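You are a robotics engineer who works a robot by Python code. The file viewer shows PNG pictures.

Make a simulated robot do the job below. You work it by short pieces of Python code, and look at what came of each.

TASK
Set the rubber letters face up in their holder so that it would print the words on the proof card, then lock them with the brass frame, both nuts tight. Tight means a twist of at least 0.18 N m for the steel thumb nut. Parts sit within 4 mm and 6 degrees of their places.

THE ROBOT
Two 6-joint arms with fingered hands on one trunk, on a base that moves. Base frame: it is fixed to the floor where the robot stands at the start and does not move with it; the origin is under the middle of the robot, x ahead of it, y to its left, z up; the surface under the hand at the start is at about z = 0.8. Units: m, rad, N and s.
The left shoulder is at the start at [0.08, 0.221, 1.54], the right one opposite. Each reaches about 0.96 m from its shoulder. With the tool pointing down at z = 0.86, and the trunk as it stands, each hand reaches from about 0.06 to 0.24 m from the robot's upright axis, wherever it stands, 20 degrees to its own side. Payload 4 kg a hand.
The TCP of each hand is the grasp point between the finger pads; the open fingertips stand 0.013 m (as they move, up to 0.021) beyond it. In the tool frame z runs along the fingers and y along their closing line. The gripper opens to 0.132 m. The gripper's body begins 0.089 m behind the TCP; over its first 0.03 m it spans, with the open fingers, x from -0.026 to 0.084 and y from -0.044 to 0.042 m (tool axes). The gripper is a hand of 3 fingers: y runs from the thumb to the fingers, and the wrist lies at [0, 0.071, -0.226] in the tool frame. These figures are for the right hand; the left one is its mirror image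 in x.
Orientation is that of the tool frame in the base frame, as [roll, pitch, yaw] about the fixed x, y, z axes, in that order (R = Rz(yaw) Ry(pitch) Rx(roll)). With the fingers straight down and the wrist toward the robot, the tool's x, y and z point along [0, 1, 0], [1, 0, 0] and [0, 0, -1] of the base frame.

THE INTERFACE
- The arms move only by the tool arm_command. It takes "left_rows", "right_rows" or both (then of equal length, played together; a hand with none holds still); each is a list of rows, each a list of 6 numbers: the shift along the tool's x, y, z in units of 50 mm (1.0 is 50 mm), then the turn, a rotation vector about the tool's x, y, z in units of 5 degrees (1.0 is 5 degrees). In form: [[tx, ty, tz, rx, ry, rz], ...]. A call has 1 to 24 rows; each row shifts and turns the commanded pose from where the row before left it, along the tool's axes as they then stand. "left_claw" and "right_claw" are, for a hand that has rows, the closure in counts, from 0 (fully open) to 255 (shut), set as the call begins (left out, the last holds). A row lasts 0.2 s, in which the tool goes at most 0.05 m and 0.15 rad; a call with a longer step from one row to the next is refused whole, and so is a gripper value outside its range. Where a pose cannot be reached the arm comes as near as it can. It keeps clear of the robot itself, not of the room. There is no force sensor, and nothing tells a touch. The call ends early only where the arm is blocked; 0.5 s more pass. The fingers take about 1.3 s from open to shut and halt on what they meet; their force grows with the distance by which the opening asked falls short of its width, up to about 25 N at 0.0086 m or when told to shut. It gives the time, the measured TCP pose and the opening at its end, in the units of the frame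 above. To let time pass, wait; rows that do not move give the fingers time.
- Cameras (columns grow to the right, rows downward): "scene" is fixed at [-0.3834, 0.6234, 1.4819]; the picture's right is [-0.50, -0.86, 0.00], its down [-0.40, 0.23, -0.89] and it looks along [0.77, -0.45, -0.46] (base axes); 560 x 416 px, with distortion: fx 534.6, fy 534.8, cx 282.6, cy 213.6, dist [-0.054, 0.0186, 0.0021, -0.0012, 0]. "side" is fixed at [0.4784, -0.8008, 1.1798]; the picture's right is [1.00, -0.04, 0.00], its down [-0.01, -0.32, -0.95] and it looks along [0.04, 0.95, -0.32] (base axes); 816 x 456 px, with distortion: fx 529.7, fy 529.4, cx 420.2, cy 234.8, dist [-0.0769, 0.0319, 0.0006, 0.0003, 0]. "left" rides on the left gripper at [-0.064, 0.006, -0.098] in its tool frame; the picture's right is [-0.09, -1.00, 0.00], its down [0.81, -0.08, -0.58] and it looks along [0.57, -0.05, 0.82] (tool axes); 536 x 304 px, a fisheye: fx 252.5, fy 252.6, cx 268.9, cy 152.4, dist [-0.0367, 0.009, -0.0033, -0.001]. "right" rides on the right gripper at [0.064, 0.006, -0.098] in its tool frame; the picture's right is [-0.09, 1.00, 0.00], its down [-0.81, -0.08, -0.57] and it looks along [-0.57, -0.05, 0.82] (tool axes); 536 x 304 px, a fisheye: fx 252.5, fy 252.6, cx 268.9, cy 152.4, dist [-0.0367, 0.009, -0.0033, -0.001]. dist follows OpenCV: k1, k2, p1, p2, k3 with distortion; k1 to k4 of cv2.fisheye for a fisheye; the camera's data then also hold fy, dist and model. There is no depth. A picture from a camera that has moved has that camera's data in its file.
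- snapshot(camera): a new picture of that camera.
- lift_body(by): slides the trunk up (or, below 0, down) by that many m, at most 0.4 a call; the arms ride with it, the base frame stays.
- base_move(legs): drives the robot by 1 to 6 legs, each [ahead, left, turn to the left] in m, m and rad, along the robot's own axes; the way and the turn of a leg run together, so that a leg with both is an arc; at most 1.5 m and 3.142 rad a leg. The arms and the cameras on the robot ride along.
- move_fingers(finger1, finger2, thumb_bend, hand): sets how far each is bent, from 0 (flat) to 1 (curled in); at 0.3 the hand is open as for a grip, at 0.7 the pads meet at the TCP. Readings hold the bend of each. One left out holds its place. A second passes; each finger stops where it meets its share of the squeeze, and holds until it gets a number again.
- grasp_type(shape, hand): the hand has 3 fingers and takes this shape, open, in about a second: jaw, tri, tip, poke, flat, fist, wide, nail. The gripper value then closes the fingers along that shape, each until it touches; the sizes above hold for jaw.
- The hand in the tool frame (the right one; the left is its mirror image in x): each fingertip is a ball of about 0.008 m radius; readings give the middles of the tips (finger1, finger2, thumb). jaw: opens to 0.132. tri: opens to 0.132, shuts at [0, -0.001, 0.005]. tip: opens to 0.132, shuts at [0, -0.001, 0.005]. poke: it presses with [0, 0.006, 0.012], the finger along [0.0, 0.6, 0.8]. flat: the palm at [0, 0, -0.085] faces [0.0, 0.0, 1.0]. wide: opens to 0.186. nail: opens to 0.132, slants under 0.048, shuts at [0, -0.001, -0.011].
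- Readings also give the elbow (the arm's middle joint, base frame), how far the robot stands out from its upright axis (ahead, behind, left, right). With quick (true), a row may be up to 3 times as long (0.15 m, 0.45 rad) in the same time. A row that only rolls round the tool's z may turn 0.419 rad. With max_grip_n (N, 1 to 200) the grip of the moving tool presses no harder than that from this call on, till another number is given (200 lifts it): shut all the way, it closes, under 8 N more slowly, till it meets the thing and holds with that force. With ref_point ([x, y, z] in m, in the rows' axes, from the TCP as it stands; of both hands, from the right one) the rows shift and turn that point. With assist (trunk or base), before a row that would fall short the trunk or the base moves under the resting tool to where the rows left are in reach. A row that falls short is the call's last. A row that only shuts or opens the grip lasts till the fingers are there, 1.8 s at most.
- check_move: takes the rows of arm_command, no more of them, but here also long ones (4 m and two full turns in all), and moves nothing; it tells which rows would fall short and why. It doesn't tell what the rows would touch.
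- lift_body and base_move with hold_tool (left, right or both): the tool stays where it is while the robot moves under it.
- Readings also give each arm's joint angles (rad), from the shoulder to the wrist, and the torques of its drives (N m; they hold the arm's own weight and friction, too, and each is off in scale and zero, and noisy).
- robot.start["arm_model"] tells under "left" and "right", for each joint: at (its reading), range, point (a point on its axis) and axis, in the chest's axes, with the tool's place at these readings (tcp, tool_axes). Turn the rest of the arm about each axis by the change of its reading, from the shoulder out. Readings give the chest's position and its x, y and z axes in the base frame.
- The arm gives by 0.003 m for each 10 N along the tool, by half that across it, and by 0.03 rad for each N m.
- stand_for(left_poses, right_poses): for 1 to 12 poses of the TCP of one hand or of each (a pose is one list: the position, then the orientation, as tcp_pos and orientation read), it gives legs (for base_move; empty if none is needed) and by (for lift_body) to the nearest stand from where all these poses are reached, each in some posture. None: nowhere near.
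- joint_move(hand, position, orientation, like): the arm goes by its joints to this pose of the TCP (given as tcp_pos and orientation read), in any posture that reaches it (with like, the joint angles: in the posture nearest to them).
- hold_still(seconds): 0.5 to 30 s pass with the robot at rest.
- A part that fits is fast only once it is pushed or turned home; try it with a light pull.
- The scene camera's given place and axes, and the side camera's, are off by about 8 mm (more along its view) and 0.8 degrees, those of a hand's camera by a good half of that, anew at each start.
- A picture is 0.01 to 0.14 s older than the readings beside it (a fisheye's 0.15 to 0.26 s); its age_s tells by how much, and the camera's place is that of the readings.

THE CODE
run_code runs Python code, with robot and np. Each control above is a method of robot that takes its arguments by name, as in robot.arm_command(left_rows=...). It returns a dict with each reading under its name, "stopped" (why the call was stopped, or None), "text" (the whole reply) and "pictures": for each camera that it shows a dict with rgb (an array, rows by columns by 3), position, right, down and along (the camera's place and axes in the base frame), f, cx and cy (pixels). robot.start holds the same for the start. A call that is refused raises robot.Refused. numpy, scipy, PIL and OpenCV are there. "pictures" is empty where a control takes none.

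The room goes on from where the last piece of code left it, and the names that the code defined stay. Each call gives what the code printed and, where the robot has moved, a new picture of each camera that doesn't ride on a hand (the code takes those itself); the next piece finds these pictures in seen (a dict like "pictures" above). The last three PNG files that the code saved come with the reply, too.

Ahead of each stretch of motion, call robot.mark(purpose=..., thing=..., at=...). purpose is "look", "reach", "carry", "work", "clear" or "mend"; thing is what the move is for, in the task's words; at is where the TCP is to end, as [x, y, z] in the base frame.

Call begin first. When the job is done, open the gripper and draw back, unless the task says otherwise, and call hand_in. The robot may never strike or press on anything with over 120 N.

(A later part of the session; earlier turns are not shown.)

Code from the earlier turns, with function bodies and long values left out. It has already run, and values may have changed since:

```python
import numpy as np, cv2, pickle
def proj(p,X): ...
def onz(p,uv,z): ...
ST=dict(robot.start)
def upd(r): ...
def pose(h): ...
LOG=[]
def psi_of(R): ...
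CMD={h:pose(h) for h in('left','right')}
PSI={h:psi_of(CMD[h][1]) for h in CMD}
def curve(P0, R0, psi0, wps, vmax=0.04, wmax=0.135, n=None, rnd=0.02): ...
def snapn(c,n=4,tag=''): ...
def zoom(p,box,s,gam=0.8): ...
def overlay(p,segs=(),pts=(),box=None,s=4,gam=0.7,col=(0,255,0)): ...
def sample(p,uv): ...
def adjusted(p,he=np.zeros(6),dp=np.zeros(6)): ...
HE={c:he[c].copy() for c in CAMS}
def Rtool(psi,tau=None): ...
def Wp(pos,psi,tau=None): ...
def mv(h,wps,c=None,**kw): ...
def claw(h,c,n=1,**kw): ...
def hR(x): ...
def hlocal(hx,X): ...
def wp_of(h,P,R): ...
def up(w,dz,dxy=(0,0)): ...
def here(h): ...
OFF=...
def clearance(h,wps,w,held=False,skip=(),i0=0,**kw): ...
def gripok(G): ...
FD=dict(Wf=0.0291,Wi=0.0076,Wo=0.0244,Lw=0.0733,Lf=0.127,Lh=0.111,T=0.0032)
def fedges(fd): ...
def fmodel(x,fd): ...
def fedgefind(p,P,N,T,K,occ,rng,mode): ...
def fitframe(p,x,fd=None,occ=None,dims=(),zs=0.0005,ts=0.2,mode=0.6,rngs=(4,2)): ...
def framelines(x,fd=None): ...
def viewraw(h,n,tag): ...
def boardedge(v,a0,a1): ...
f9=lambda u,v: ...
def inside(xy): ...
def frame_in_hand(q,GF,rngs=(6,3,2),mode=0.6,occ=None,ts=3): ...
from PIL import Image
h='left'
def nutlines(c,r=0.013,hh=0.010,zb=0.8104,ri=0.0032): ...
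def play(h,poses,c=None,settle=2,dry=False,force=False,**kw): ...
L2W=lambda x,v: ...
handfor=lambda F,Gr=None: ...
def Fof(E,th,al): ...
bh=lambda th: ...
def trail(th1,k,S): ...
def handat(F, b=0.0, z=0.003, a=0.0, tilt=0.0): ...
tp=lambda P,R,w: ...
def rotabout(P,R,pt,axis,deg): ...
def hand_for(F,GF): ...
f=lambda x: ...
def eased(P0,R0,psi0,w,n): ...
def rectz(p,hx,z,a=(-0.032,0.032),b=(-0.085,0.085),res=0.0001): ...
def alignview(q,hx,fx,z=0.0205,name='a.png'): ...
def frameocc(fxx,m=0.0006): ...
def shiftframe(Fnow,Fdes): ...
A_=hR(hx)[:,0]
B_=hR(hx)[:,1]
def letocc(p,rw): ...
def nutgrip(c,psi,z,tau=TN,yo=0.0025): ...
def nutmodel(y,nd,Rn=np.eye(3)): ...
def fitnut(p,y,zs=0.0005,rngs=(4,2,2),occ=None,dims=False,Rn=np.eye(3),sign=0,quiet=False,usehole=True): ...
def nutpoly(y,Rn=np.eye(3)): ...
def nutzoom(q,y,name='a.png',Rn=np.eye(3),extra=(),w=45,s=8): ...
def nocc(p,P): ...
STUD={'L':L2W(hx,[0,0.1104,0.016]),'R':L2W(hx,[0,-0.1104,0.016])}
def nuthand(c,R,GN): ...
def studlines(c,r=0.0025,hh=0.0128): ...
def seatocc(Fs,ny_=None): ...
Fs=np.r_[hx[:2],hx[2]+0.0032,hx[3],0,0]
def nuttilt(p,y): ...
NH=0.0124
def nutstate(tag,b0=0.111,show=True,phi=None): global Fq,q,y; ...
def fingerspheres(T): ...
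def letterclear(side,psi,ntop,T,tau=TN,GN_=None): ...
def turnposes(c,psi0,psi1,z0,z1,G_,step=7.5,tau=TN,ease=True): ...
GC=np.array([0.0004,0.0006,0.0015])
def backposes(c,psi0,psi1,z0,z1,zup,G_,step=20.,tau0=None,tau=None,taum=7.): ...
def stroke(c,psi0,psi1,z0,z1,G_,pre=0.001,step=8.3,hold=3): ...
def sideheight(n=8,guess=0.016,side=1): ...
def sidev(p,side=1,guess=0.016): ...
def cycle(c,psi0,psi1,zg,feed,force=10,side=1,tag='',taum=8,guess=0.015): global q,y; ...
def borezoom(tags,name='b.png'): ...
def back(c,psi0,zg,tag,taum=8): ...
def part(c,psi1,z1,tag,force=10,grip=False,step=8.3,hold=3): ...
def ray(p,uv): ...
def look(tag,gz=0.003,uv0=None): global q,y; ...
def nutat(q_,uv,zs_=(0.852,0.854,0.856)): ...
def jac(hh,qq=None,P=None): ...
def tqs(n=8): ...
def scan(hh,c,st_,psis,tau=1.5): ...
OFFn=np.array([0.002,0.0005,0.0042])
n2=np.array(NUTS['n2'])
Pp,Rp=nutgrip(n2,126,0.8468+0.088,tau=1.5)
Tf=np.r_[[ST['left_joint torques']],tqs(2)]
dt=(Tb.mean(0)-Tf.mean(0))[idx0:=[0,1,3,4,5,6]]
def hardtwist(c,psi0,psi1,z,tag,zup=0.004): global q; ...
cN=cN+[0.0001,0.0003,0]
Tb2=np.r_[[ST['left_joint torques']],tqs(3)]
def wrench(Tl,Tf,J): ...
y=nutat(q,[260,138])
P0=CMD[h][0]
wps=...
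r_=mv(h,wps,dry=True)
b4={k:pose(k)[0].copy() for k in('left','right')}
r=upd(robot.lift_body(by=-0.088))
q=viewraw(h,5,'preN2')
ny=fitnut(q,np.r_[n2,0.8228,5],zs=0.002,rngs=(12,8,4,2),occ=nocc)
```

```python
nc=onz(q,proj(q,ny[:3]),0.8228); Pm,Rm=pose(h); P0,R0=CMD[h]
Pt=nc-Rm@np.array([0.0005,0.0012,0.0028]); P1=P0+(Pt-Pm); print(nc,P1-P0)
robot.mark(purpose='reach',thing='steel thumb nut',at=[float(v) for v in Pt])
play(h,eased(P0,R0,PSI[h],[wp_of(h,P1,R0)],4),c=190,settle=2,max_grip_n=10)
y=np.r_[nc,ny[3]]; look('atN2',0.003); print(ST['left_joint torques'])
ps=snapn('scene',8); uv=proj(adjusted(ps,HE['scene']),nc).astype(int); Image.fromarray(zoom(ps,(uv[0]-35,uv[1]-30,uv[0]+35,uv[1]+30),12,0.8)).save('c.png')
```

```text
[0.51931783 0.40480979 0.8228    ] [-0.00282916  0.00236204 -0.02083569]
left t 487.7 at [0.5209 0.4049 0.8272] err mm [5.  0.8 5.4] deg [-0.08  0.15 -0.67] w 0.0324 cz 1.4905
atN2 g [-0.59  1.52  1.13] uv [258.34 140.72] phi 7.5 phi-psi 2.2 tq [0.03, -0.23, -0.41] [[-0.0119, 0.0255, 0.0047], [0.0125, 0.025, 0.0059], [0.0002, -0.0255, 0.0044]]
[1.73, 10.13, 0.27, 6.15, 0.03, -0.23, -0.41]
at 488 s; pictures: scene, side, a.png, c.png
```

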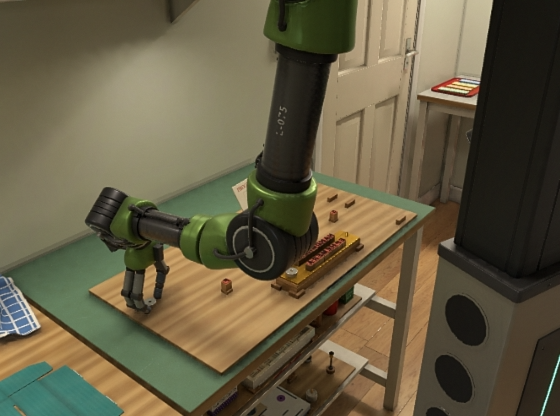

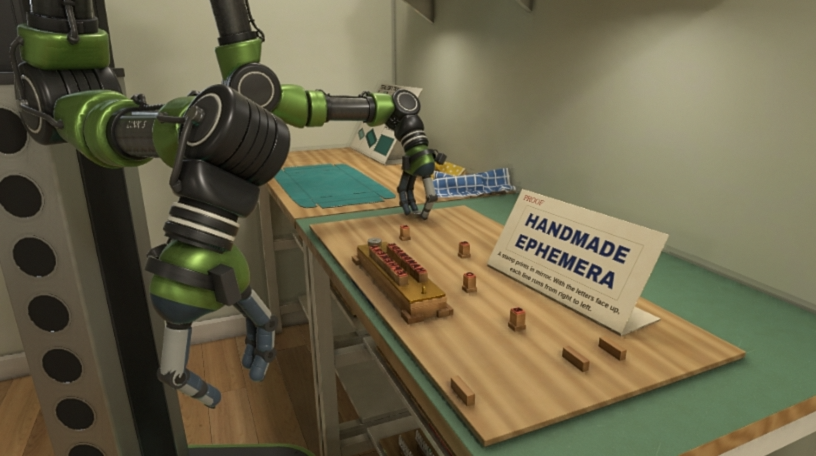

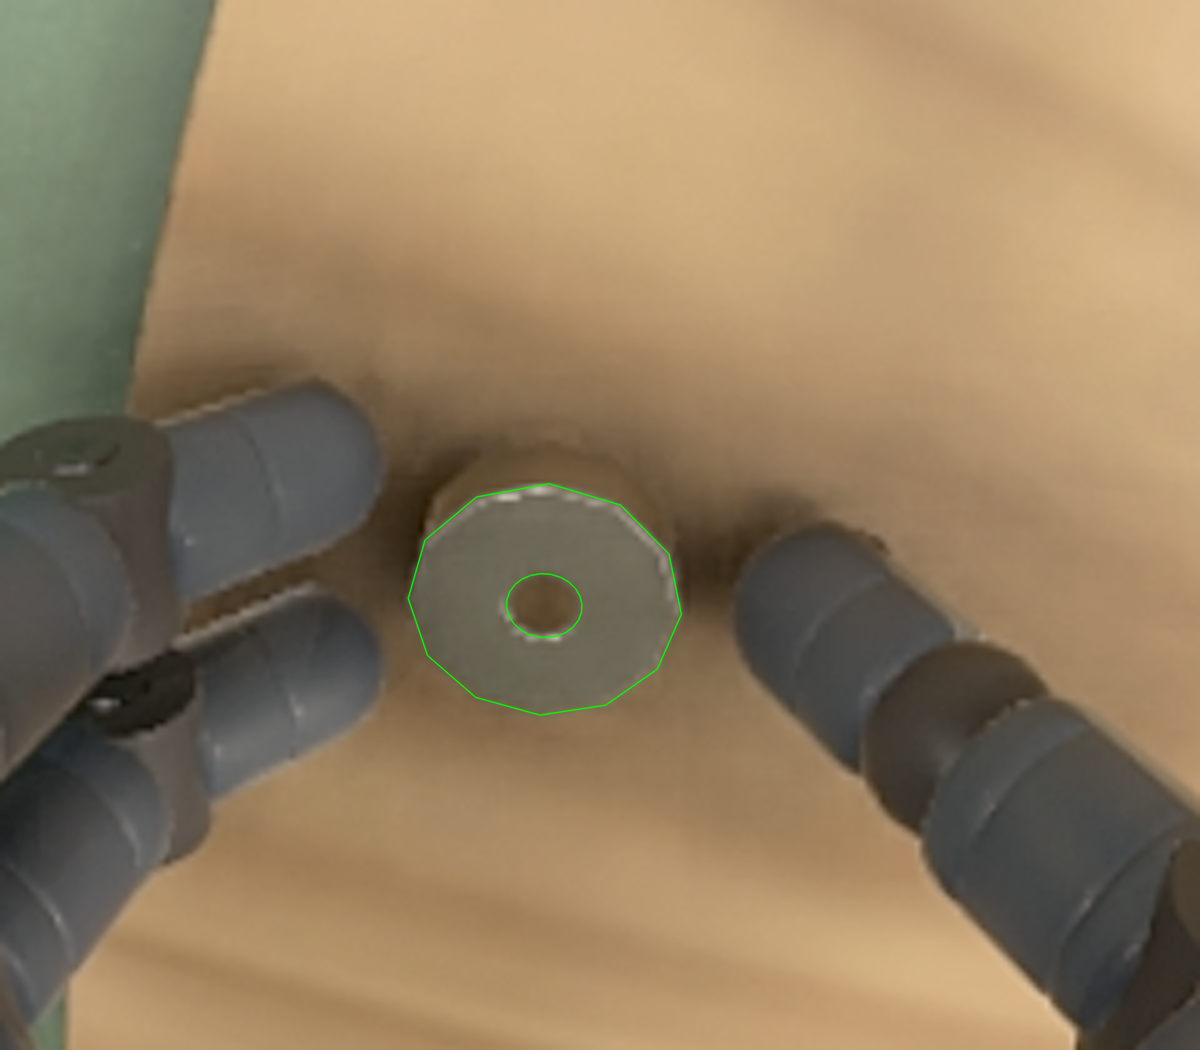

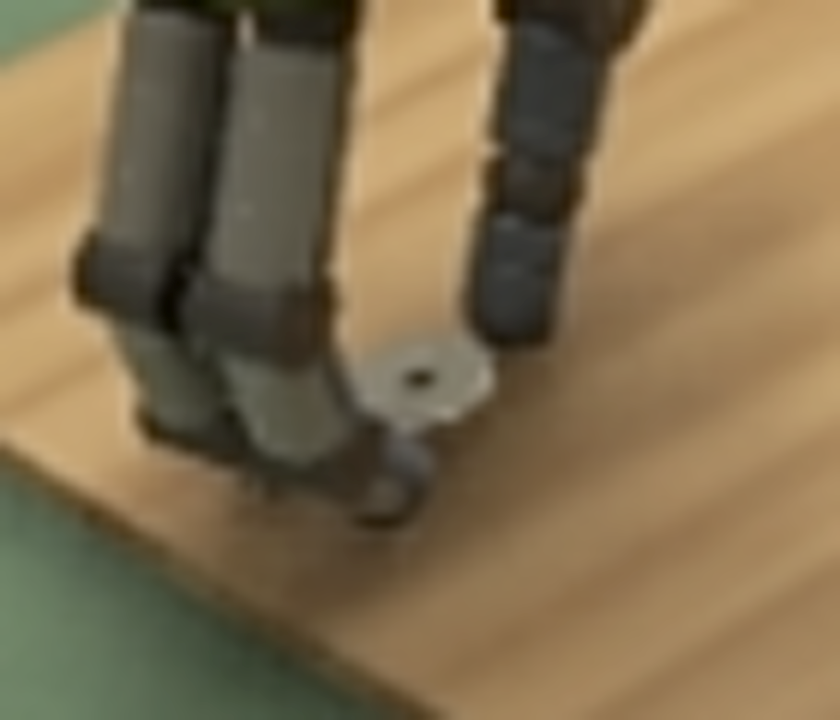

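```python
P0,R0=CMD[h]; P1=P0+R0[:,1]*0.0005+[0,0,-0.0007]
robot.mark(purpose='reach',thing='steel thumb nut',at=[float(v) for v in P1+OFFn])
play(h,[(P1,R0)],c=255,settle=3,max_grip_n=10)
look('gripN2',0.0025); print(ST['left_joint torques'])
```

```text
left t 489.3 at [0.5214 0.4048 0.8269] err mm [5.8 0.3 5.8] deg [-0.16  0.17 -0.67] w 0.015 cz 1.4887
gripN2 g [0.24 1.74 2.12] uv [257.81 141.04] phi 7.8 phi-psi 2.5 tq [-0.32, -0.05, -0.52] [[-0.0115, 0.0153, 0.0057], [0.0119, 0.0171, 0.0057], [0.0004, -0.0171, 0.0041]]
[1.57, 9.94, 0.06, 7.15, -0.32, -0.05, -0.52]
at 489 s; pictures: scene, side, a.png
```

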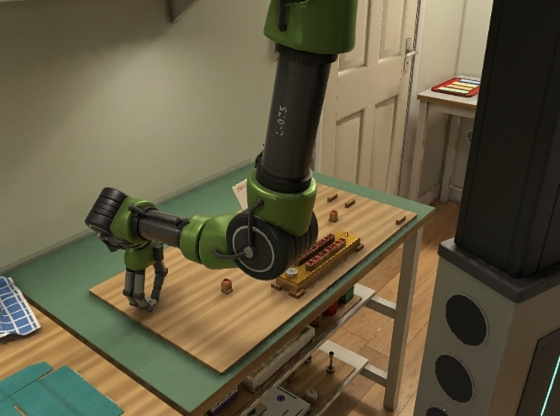

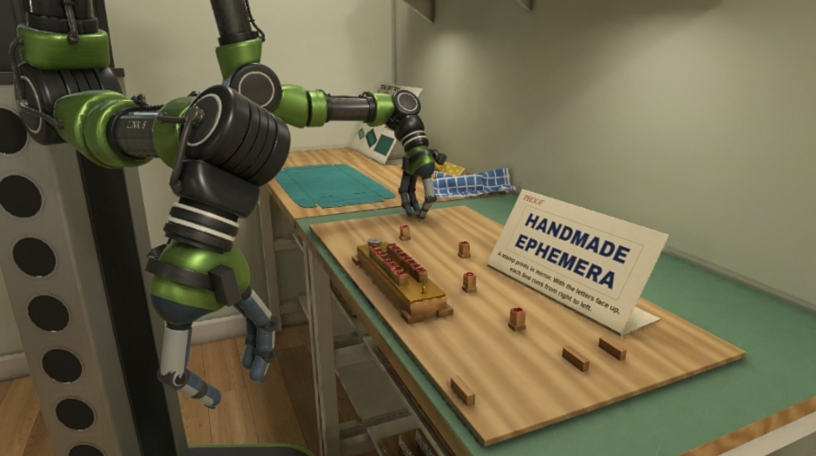

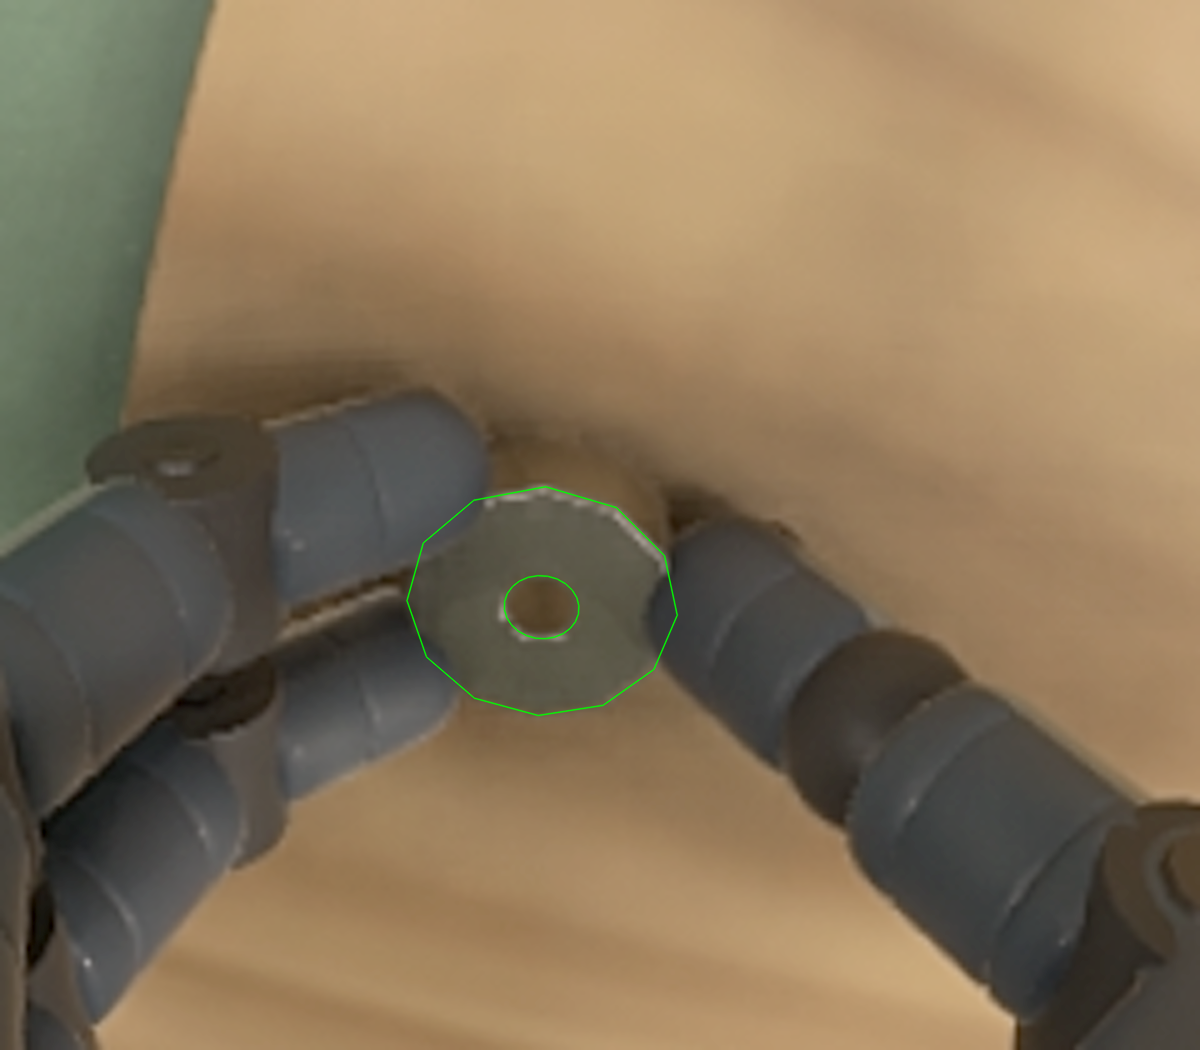

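```python
OFFn=np.array([0.0035,0.0005,0.0045]); OFF['left']=OFFn.copy(); GN=np.array([0.0007,0.0015,0.0028])
P0,R0=CMD[h]
Ph=nuthand(STUD['R']+[0,0,0.030]+R0[:,0]*0.010,R0,GN)
w0=here(h); wps=[up(w0,0.022),(np.r_[P0[:2]*0.88+Ph[:2]*0.12,0.878],w0[1],w0[2]),(np.r_[P0[:2]*0.55+Ph[:2]*0.45,0.900],w0[1],w0[2]),(np.r_[P0[:2]*0.12+Ph[:2]*0.88,0.896],w0[1],w0[2]),(Ph,w0[1],w0[2])]
print(clearance(h,wps,0.017,skip=('n2',),i0=4)); r_=mv(h,wps,dry=True,vmax=0.038); print(r_); assert 'short' not in r_
robot.mark(purpose='carry',thing='steel thumb nut',at=[float(v) for v in Ph+OFFn])
mv(h,wps,settle=2,vmax=0.038)
look('overSR',0.0028)
Image.fromarray(overlay(q,framelines(Fs)+nutpoly(y),s=3)).save('b.png')
uv=proj(q,STUD['R']); b=(int(uv[0])-40,int(uv[1])-30,int(uv[0])+40,int(uv[1])+65); print(b)
Image.fromarray(zoom(q,b,11,0.8)).save('a.png')
```

```text
[((0, 0), 18.8, 56), ((1, 0), 19.8, 56), ('stud', 22.0, 59), ((0, 1), 23.0, 54)]
left rows 16 least margin 0.077 joint 6 row 15 jump 0.10 end [-0.77  0.21  0.    1.41  0.14 -0.96  2.92] min q4 1.41
every row is in reach
left t 493.8 at [ 0.5027 -0.0926  0.8874] err mm [ 0.7 -0.1  4.9] deg [ 0.03  0.3  -0.67] w 0.0144 cz 1.4893
overSR g [-0.81  1.95  1.3 ] uv [257.47 140.05] phi 5.9 phi-psi 0.5 tq [0.0, 0.48, -0.5] [[-0.0115, 0.0153, 0.0057], [0.0124, 0.0161, 0.0061], [0.0004, -0.0171, 0.0041]]
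(225, 62, 305, 157)
at 494 s; pictures: scene, side, b.png, a.png
```

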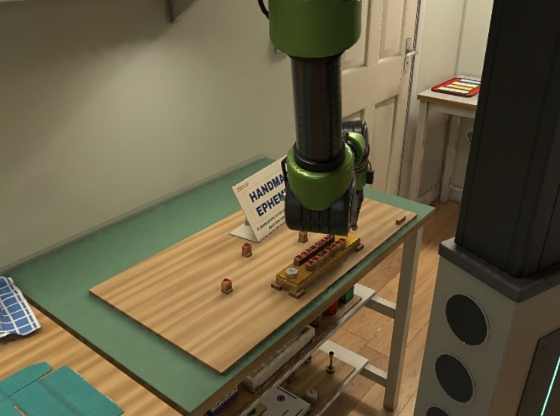

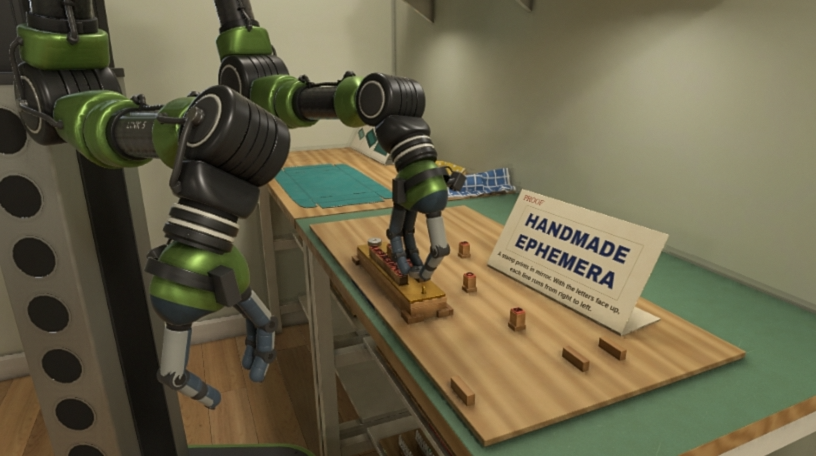

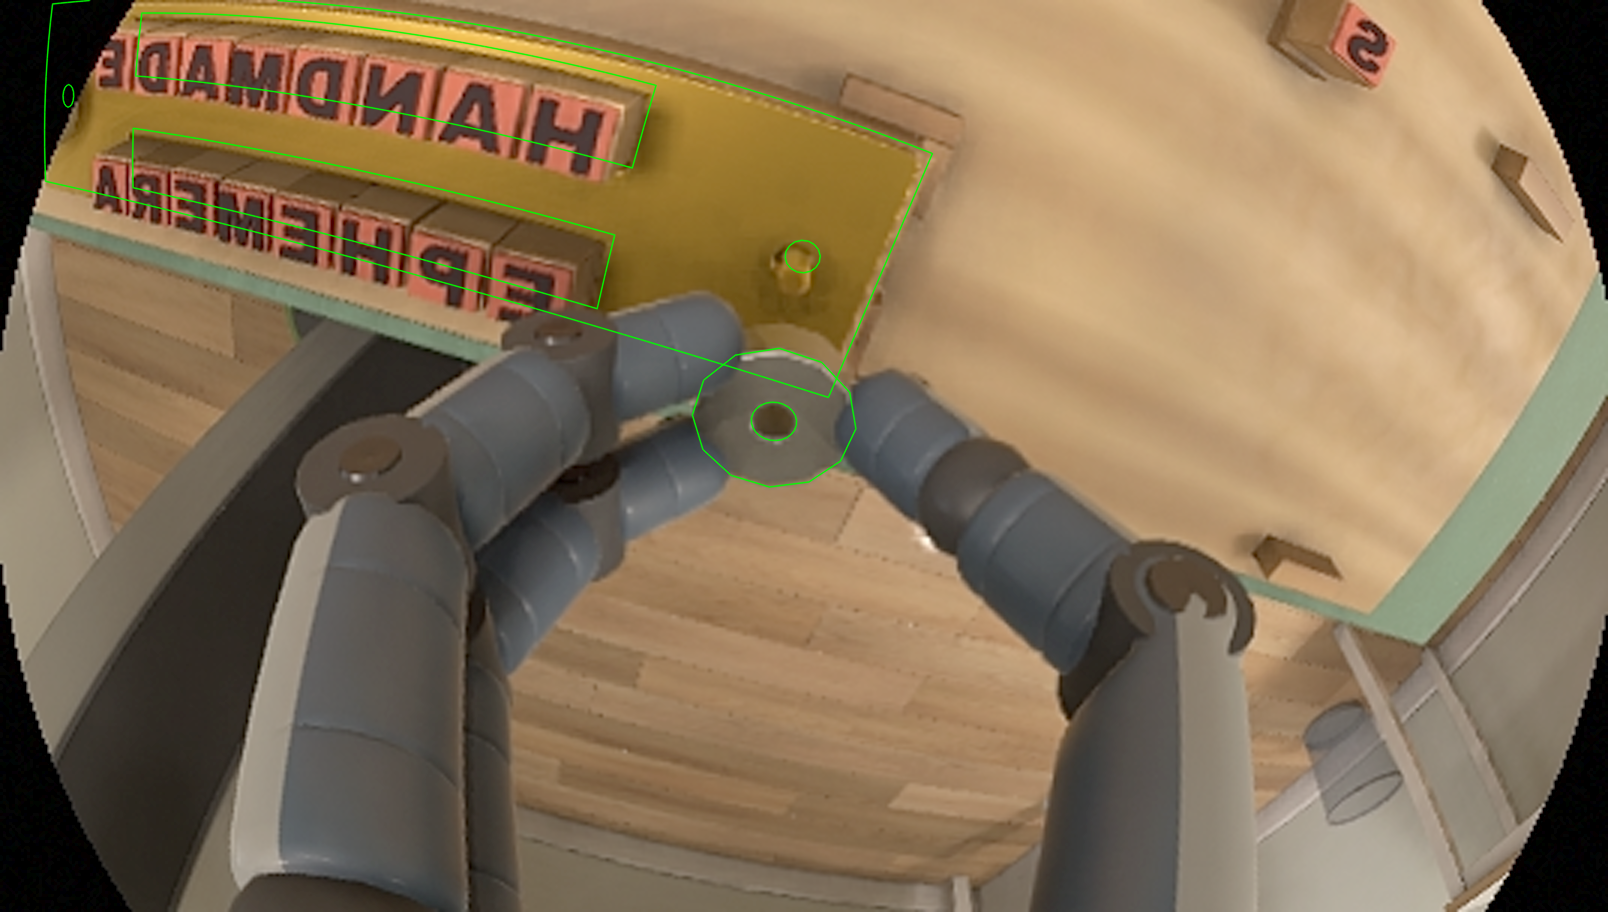

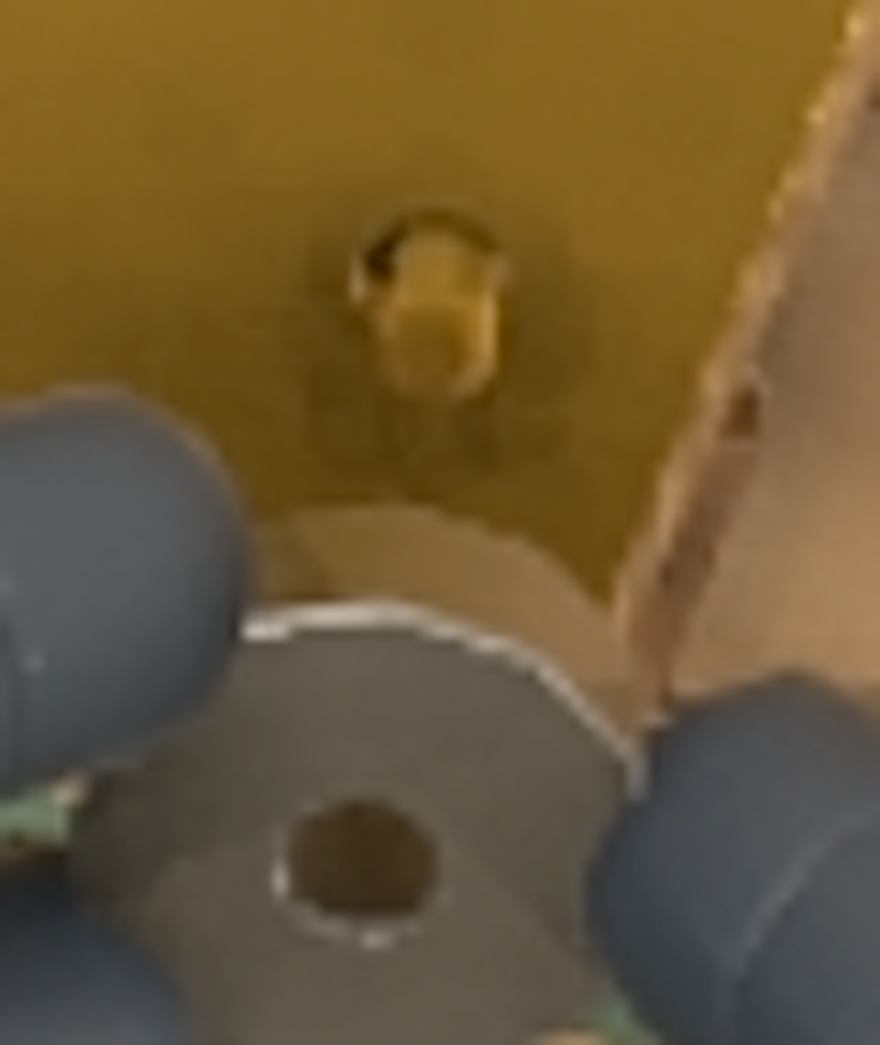

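```python
Fq,_=fitframe(q,Fs,occ=seatocc(Fs,y),zs=0.002,ts=0.2,rngs=(6,4,3,2))
top=np.array([b[0]+(435+.5)/11-.5,b[1]+(348+.5)/11-.5]); base=np.array([b[0]+(430+.5)/11-.5,b[1]+(277+.5)/11-.5])
for zf in(Fq[2],Fq[2]-0.001):
    print('hole',hlocal(Fq,onz(q,base,zf)).round(4),[hlocal(Fq,onz(q,top,zf+hh)).round(4) for hh in(0.011,0.0128,0.0145)])
Image.fromarray(overlay(q,framelines(Fq),box=(130,10,340,170),s=6)).save('b.png')
stR=onz(q,top,Fq[2]+0.0128)
Image.fromarray(overlay(q,framelines(Fq)+studlines(stR,0.00275),box=(245,70,285,105),s=24,gam=0.8)).save('a.png')
print(hlocal(Fq,q['tcp']).round(4), ((stR-q['tcp'])@q['R']*1000).round(2))
# the same reading for the left stud, for comparison
ql=[k for k in LOG if k['tag']=='overSL'][-1]['view']
ps=snapn('side',12); uv=proj(adjusted(ps,HE['side']),L2W(Fs,[0,-0.111,0.02])).astype(int); Image.fromarray(zoom(ps,(uv[0]-35,uv[1]-30,uv[0]+35,uv[1]+30),12,0.8)).save('c.png')
```

```text
frame [ 0.4704  0.0164  0.841  21.514   0.0095 -0.0012] {} {np.str_('in'): 0, np.str_('wo'): 0, np.str_('out'): 32, np.str_('end'): 3, np.str_('oend'): 10} rms 0.06
hole [-0.0004 -0.1089  0.    ] [array([ 0.    , -0.1095,  0.011 ]), array([ 0.0007, -0.1094,  0.0128]), array([ 0.0014, -0.1092,  0.0145])]
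hole [-0.0007 -0.1089 -0.001 ] [array([-0.0004, -0.1096,  0.01  ]), array([ 0.0003, -0.1094,  0.0118]), array([ 0.001 , -0.1093,  0.0135])]
[-0.0099 -0.1132  0.0464] [-11.4    0.2   33.57]
at 494 s; pictures: b.png, a.png, c.png
```

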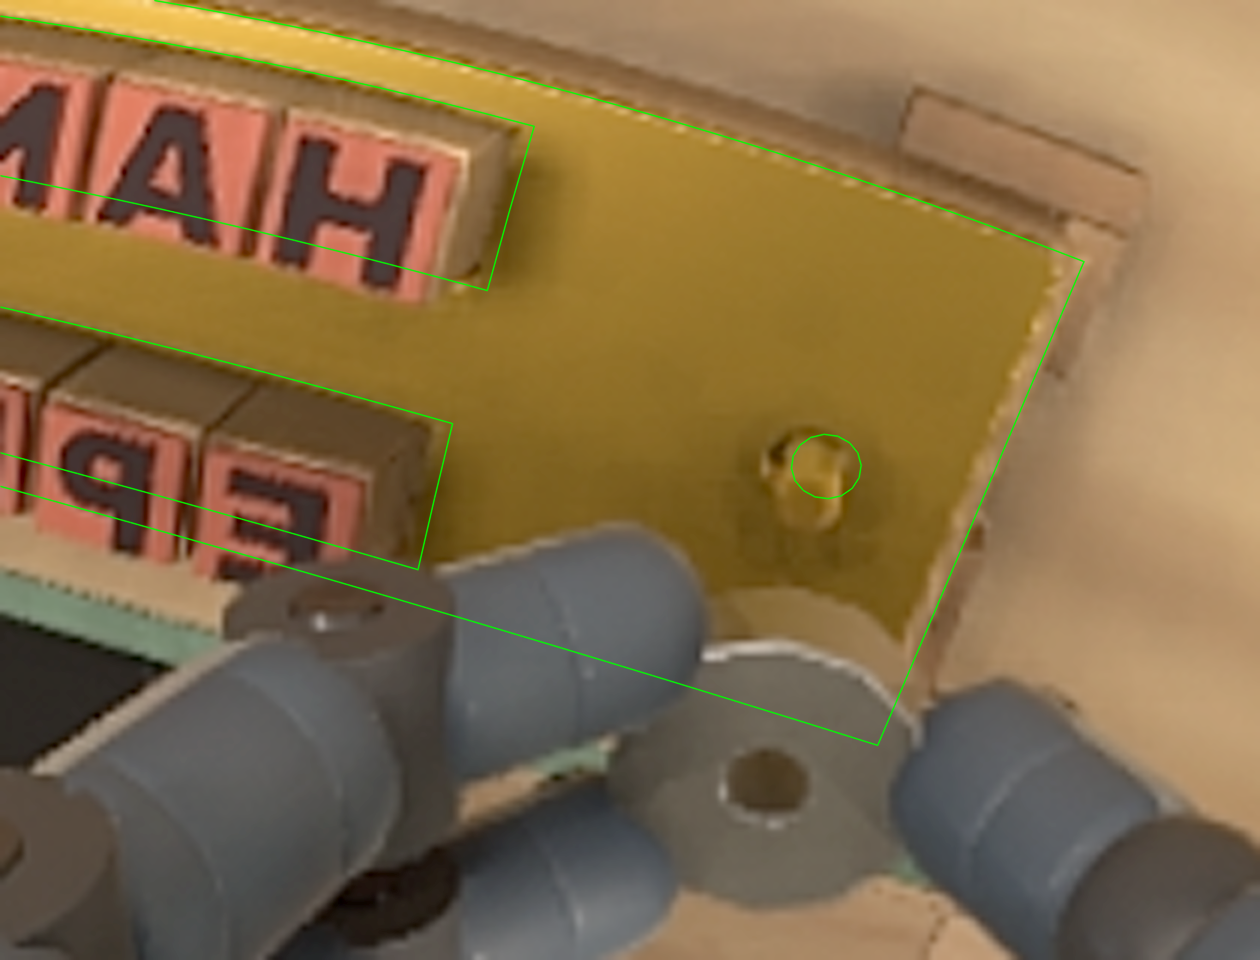

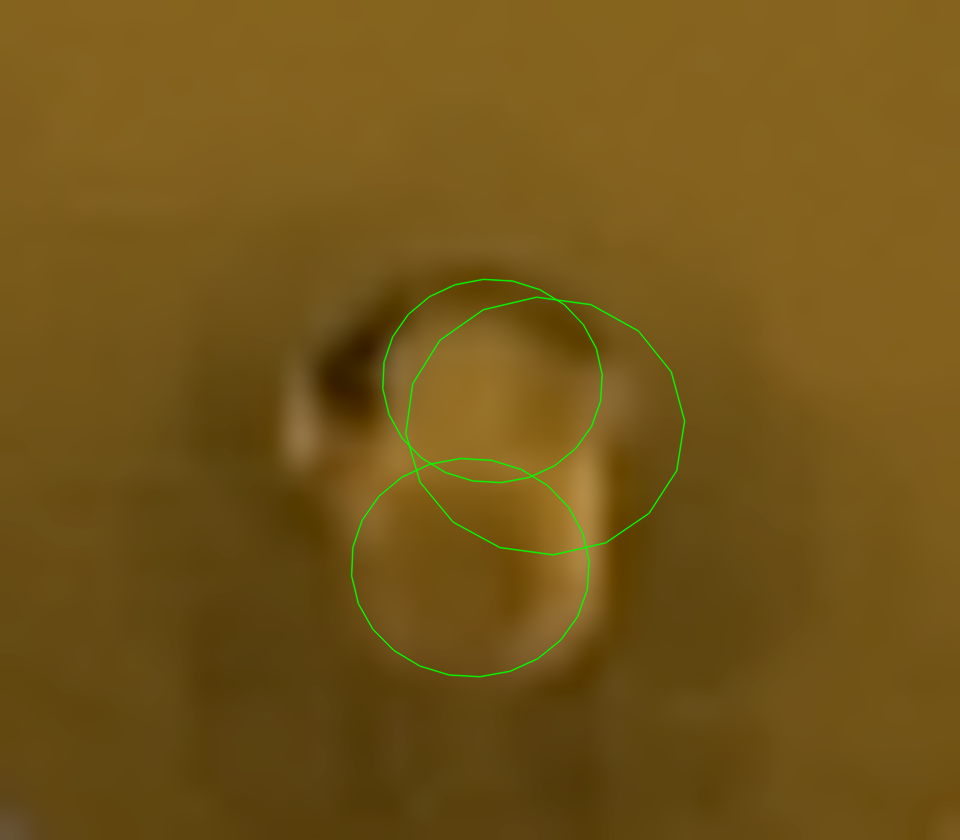

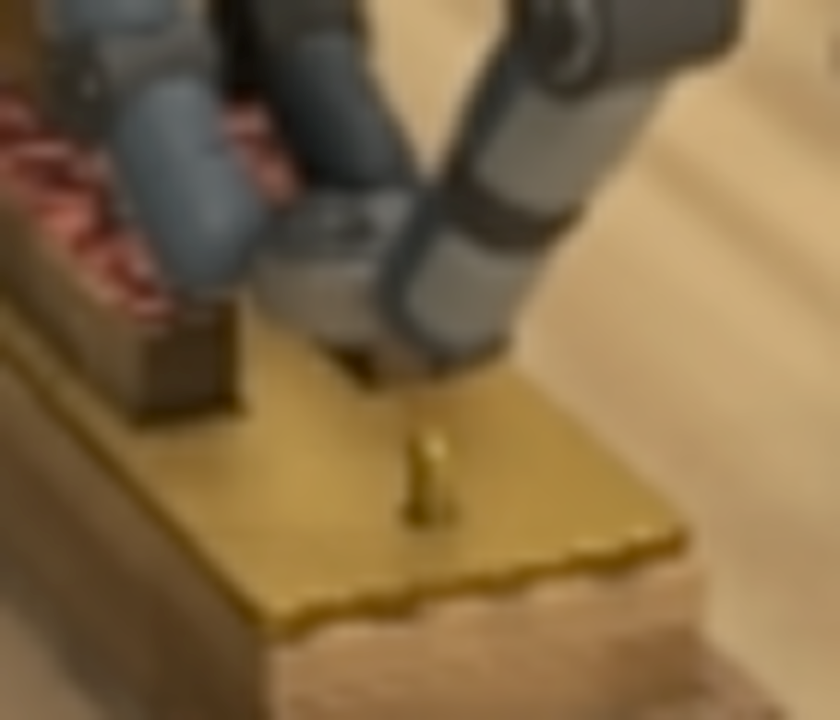

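```python
stR=onz(q,top+[0.2,0],Fq[2]+0.0125)
d_=ray(q,proj(q,y[:3]))@q['R']; o_=(q['position']-q['tcp'])@q['R']; GN=o_+d_*(0.0005-o_[0])/d_[0]; print(GN)
nt=q['tcp']+q['R']@GN; d=stR+[0,0,NH+0.002]-nt; print(d)
P0,R0=CMD[h]; P1=P0+d
robot.mark(purpose='carry',thing='steel thumb nut',at=[float(v) for v in P1+OFFn])
poses=curve(P0,R0,PSI[h],[wp_of(h,P0+d*[0.9,0.9,0.55],R0),wp_of(h,P1,R0)],n=4)
play(h,poses,settle=3)
q0=q; Fq0=Fq.copy(); look('atSR',0.0033)
ps=snapn('side',16); uv=proj(adjusted(ps,HE['side']),L2W(Fs,[0,-0.111,0.015])).astype(int); bs=(uv[0]-22,uv[1]-22,uv[0]+22,uv[1]+18); print(bs); Image.fromarray(zoom(ps,bs,22,0.7)).save('c.png')
```

```text
[0.0005     0.00192649 0.00336948]
[ 0.01006538  0.00598088 -0.01618972]
left t 495.2 at [ 0.5128 -0.0853  0.8696] err mm [0.8 1.2 3.3] deg [ 0.03  0.3  -0.67] w 0.0144 cz 1.4893
atSR g [-0.5   1.94  1.76] uv [257.47 140.09] phi 3.0 phi-psi 27.7 tq [-0.03, 0.19, -0.44] [[-0.0115, 0.0153, 0.0057], [0.0124, 0.0161, 0.0061], [0.0004, -0.0171, 0.0041]]
(np.int64(401), np.int64(261), np.int64(445), np.int64(301))
at 495 s; pictures: scene, side, a.png, c.png
```

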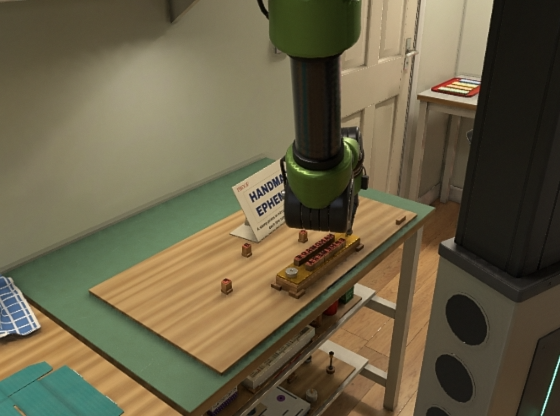

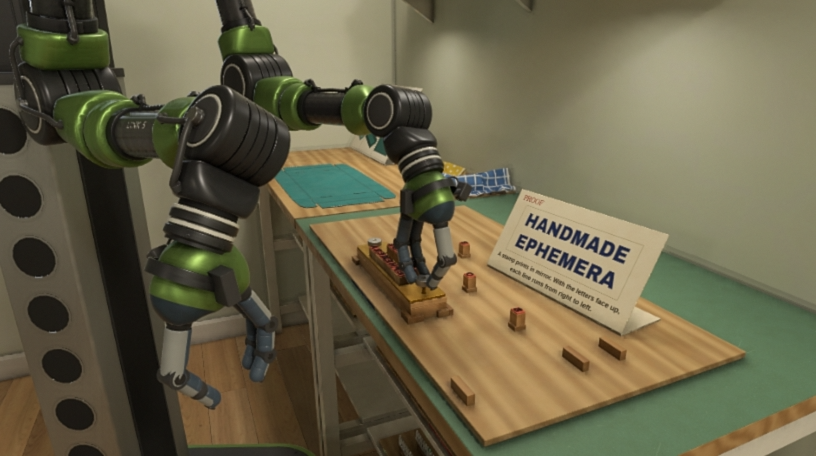

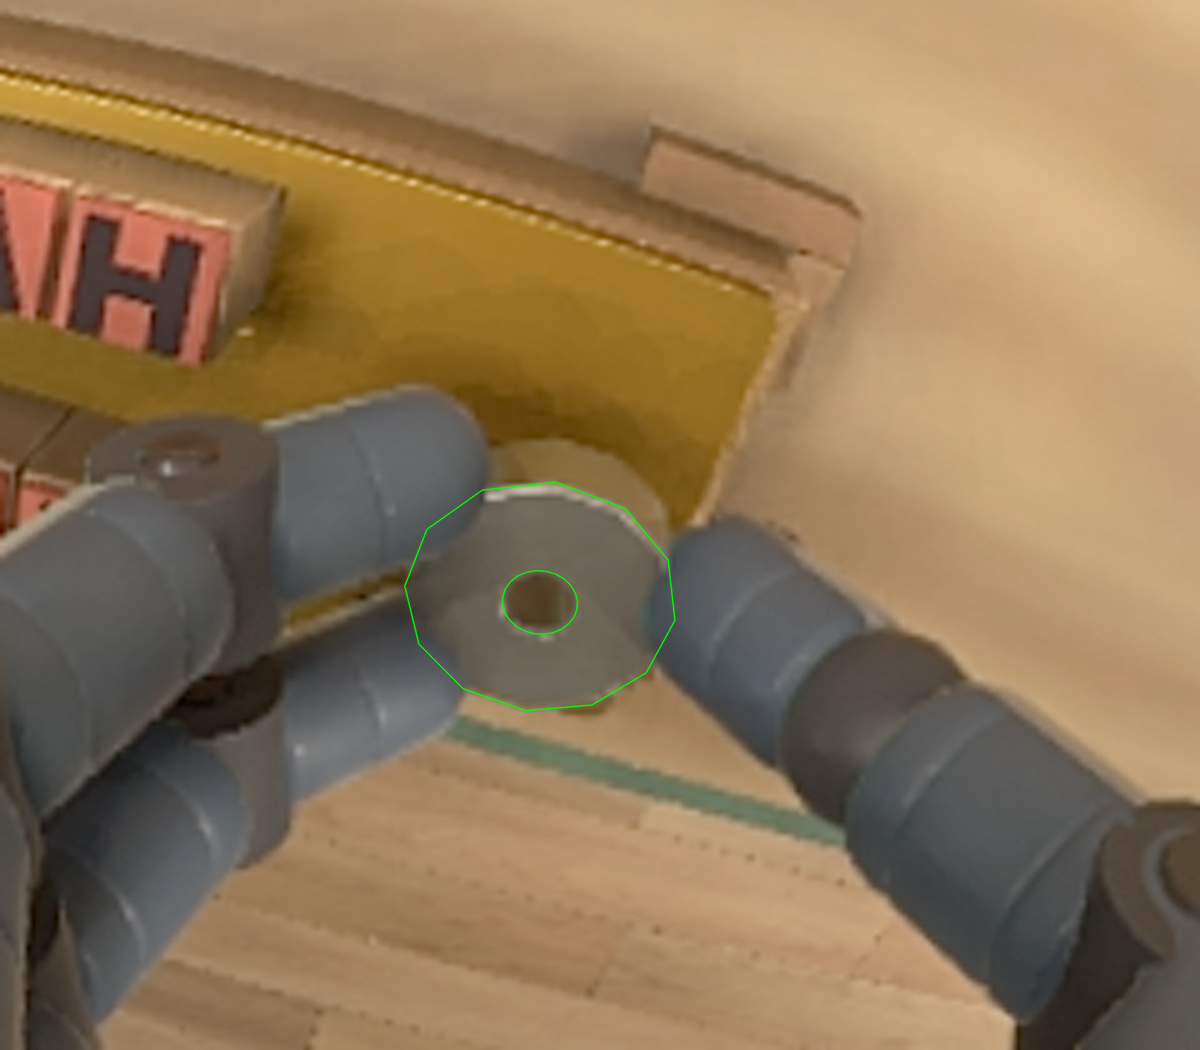

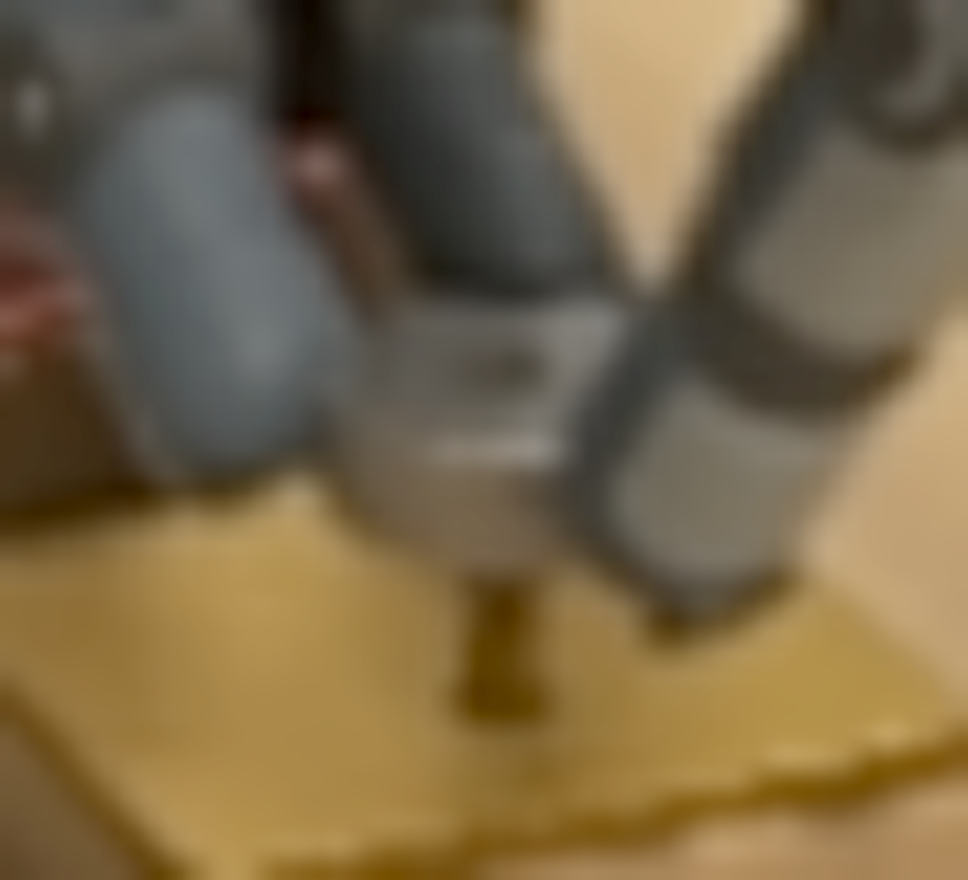

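```python
def edgepts(p,F,a0,b0,a1,b1,n=14,rng=4):
    out=[]
    for s_ in np.linspace(0,1,n):
        X=L2W(F,[a0+(a1-a0)*s_,b0+(b1-b0)*s_,0]); nrm=np.array([b1-b0,-(a1-a0),0]); nrm/=np.linalg.norm(nrm)
        ts=np.arange(-rng,rng,0.1)*1e-3; XX=X+ts[:,None]*(hR(F)@nrm); c=sample(p,proj(p,XX))[:,2]
        g=np.gradient(c); k=np.argmax(np.abs(g)*(np.sign(g)==sg)); out.append(ts[k]*1000)
    return np.round(out,1)
print(FD)
hw=FD.get('W',None)
for p_,dz in((q0,0),(q,0)):
    F=Fq0.copy()
    if p_ is q: F[:3]+= (q['tcp']-q0['tcp'])-d     # take the commanded step as true
    sg=1; e1=edgepts(p_,F,0.0275,-0.125,0.0275,-0.085); 
    sg=1; e2=edgepts(p_,F,0.0,-0.128,0.024,-0.128) 
    print(e1,e2)
```

```text
{'Wf': 0.029, 'Wi': 0.0074, 'Wo': 0.0248, 'Lw': 0.0733, 'Lf': 0.127, 'Lh': 0.111, 'T': 0.0032}
[-0.7  2.2  1.7  2.2  2.2  0.7  0.6  0.7  0.6  2.4  2.3  2.3  2.5  0.6] [-3.1 -2.9 -3.6 -3.3 -3.  -3.2 -3.3 -2.7 -2.8 -3.  -2.6 -3.  -3.2 -2. ]
[-0.2  1.6  2.1  2.   2.1  1.7  1.8  0.1  1.9  2.   1.9  1.7  0.5  0.3] [-2.2 -1.9 -1.8 -1.6 -1.7 -2.2 -1.1 -1.2 -1.7 -2.2 -2.3 -1.9 -1.8 -2.2]
at 495 s; pictures: none, as the robot has not moved
```

```python
def flat(p,F,z,ar=(-0.035,0.045),br=(-0.14,-0.05),s=8e-5):
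    A,B=np.meshgrid(np.arange(ar[1],ar[0],-s),np.arange(br[1],br[0],-s),indexing='ij')
    X=F[:3]+np.c_[A.ravel(),B.ravel(),np.full(A.size,z)]@hR(F).T
    return sample(p,proj(p,X)).reshape(A.shape+(3,))
F1=Fq0.copy(); F1[:3]+=(q['tcp']-q0['tcp'])-d
def reg(z,ar,br):
    I0=flat(q0,Fq0,z,ar,br,2e-4); I1=flat(q,F1,z,ar,br,2e-4)
    g=lambda I:(I[...,2]+0.5*I[...,0]).astype(np.float32)
    Wm=np.eye(2,3,dtype=np.float32); cc,Wm=cv2.findTransformECC(g(I0),g(I1),Wm,cv2.MOTION_TRANSLATION,(3,100,1e-6),None,3)
    return 'cc %.3f shift a %.2f b %.2f'%(cc,-Wm[1,2]*0.2,-Wm[0,2]*0.2)
print('corner',reg(0,(0.018,0.030),(-0.128,-0.116)))
print('H',reg(0.0183,(0.008,0.025),(-0.073,-0.052)))
print('A',reg(0.0183,(0.008,0.025),(-0.055,-0.035)))
print('cleat',reg(-0.023,(0.03,0.045),(-0.142,-0.10)))
Image.fromarray(np.clip(np.hstack([flat(q0,Fq0,0,s=1.2e-4),flat(q,F1,0,s=1.2e-4)]),0,255).astype(np.uint8)).save('a.png')
```

```text
corner cc 0.920 shift a -0.43 b -1.21
H cc 0.911 shift a -0.49 b -0.41
A cc 0.951 shift a -0.39 b -0.35
cleat cc 0.958 shift a -0.01 b -0.62
at 495 s; pictures: a.png
```

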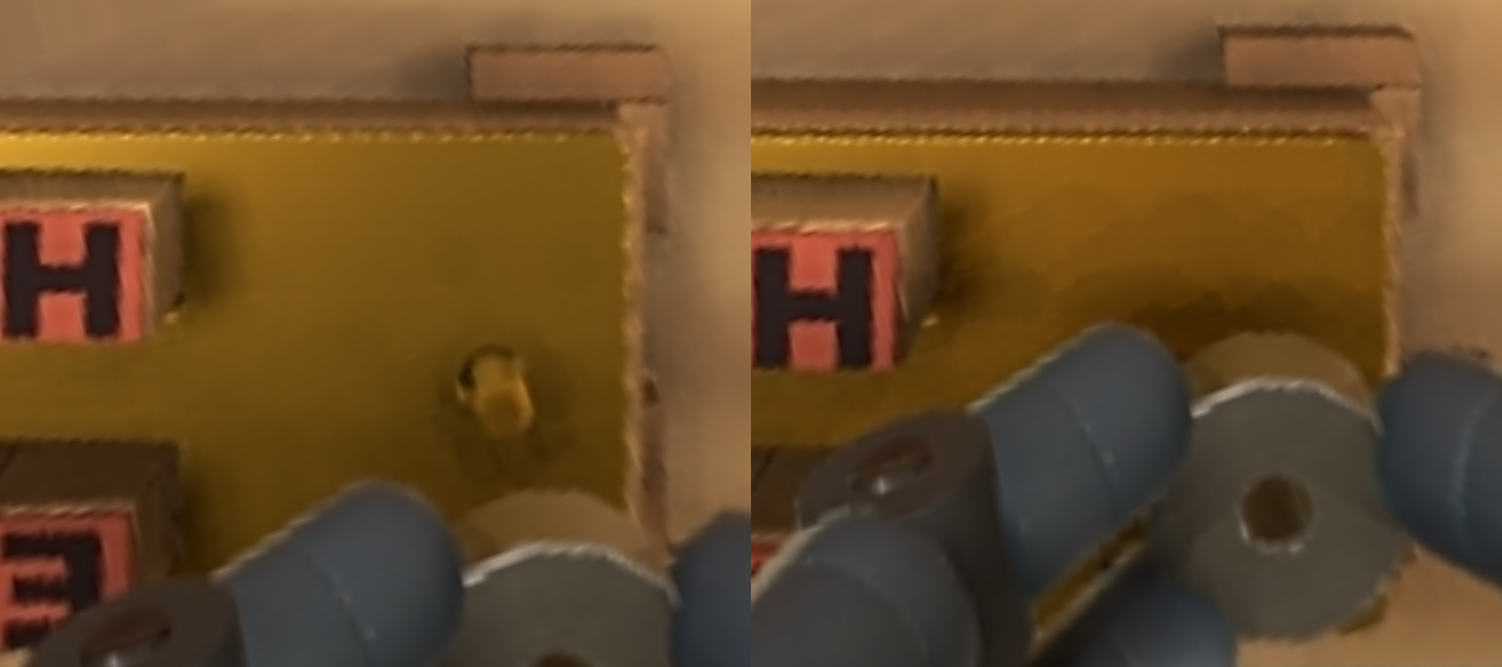

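```python
P0,R0=CMD[h]; dxy=-0.0002*A_-0.0007*B_; print(A_,B_)
P1=P0+dxy+[0,0,-0.006]
robot.mark(purpose='carry',thing='steel thumb nut',at=[float(v) for v in P1+OFFn])
play(h,[(P0+dxy+[0,0,-0.001],R0),(P1+[0,0,0.0035],R0),(P1+[0,0,0.0017],R0),(P1,R0)],settle=2)
look('onSR1',0.0033); print(ST['left_joint torques'])
ps1=snapn('side',16); Image.fromarray(np.hstack([zoom(ps,bs,16,0.7),zoom(ps1,bs,16,0.7)])).save('c.png')
```

```text
[0.93073705 0.36568914 0.        ] [-0.36568914  0.93073705  0.        ]
left t 496.5 at [ 0.5132 -0.0872  0.8646] err mm [1.1 0.  4.3] deg [-0.01  0.35 -0.67] w 0.0151 cz 1.4893
onSR1 g [-0.88  1.81  0.57] uv [257.72 140.8 ] phi 4.6 phi-psi 29.2 tq [-0.44, 0.48, -0.68] [[-0.0119, 0.0148, 0.0039], [0.0124, 0.0161, 0.0061], [0.0004, -0.0171, 0.0041]]
[2.4, 15.98, 0.01, 9.14, -0.44, 0.48, -0.68]
at 497 s; pictures: scene, side, a.png, c.png
```

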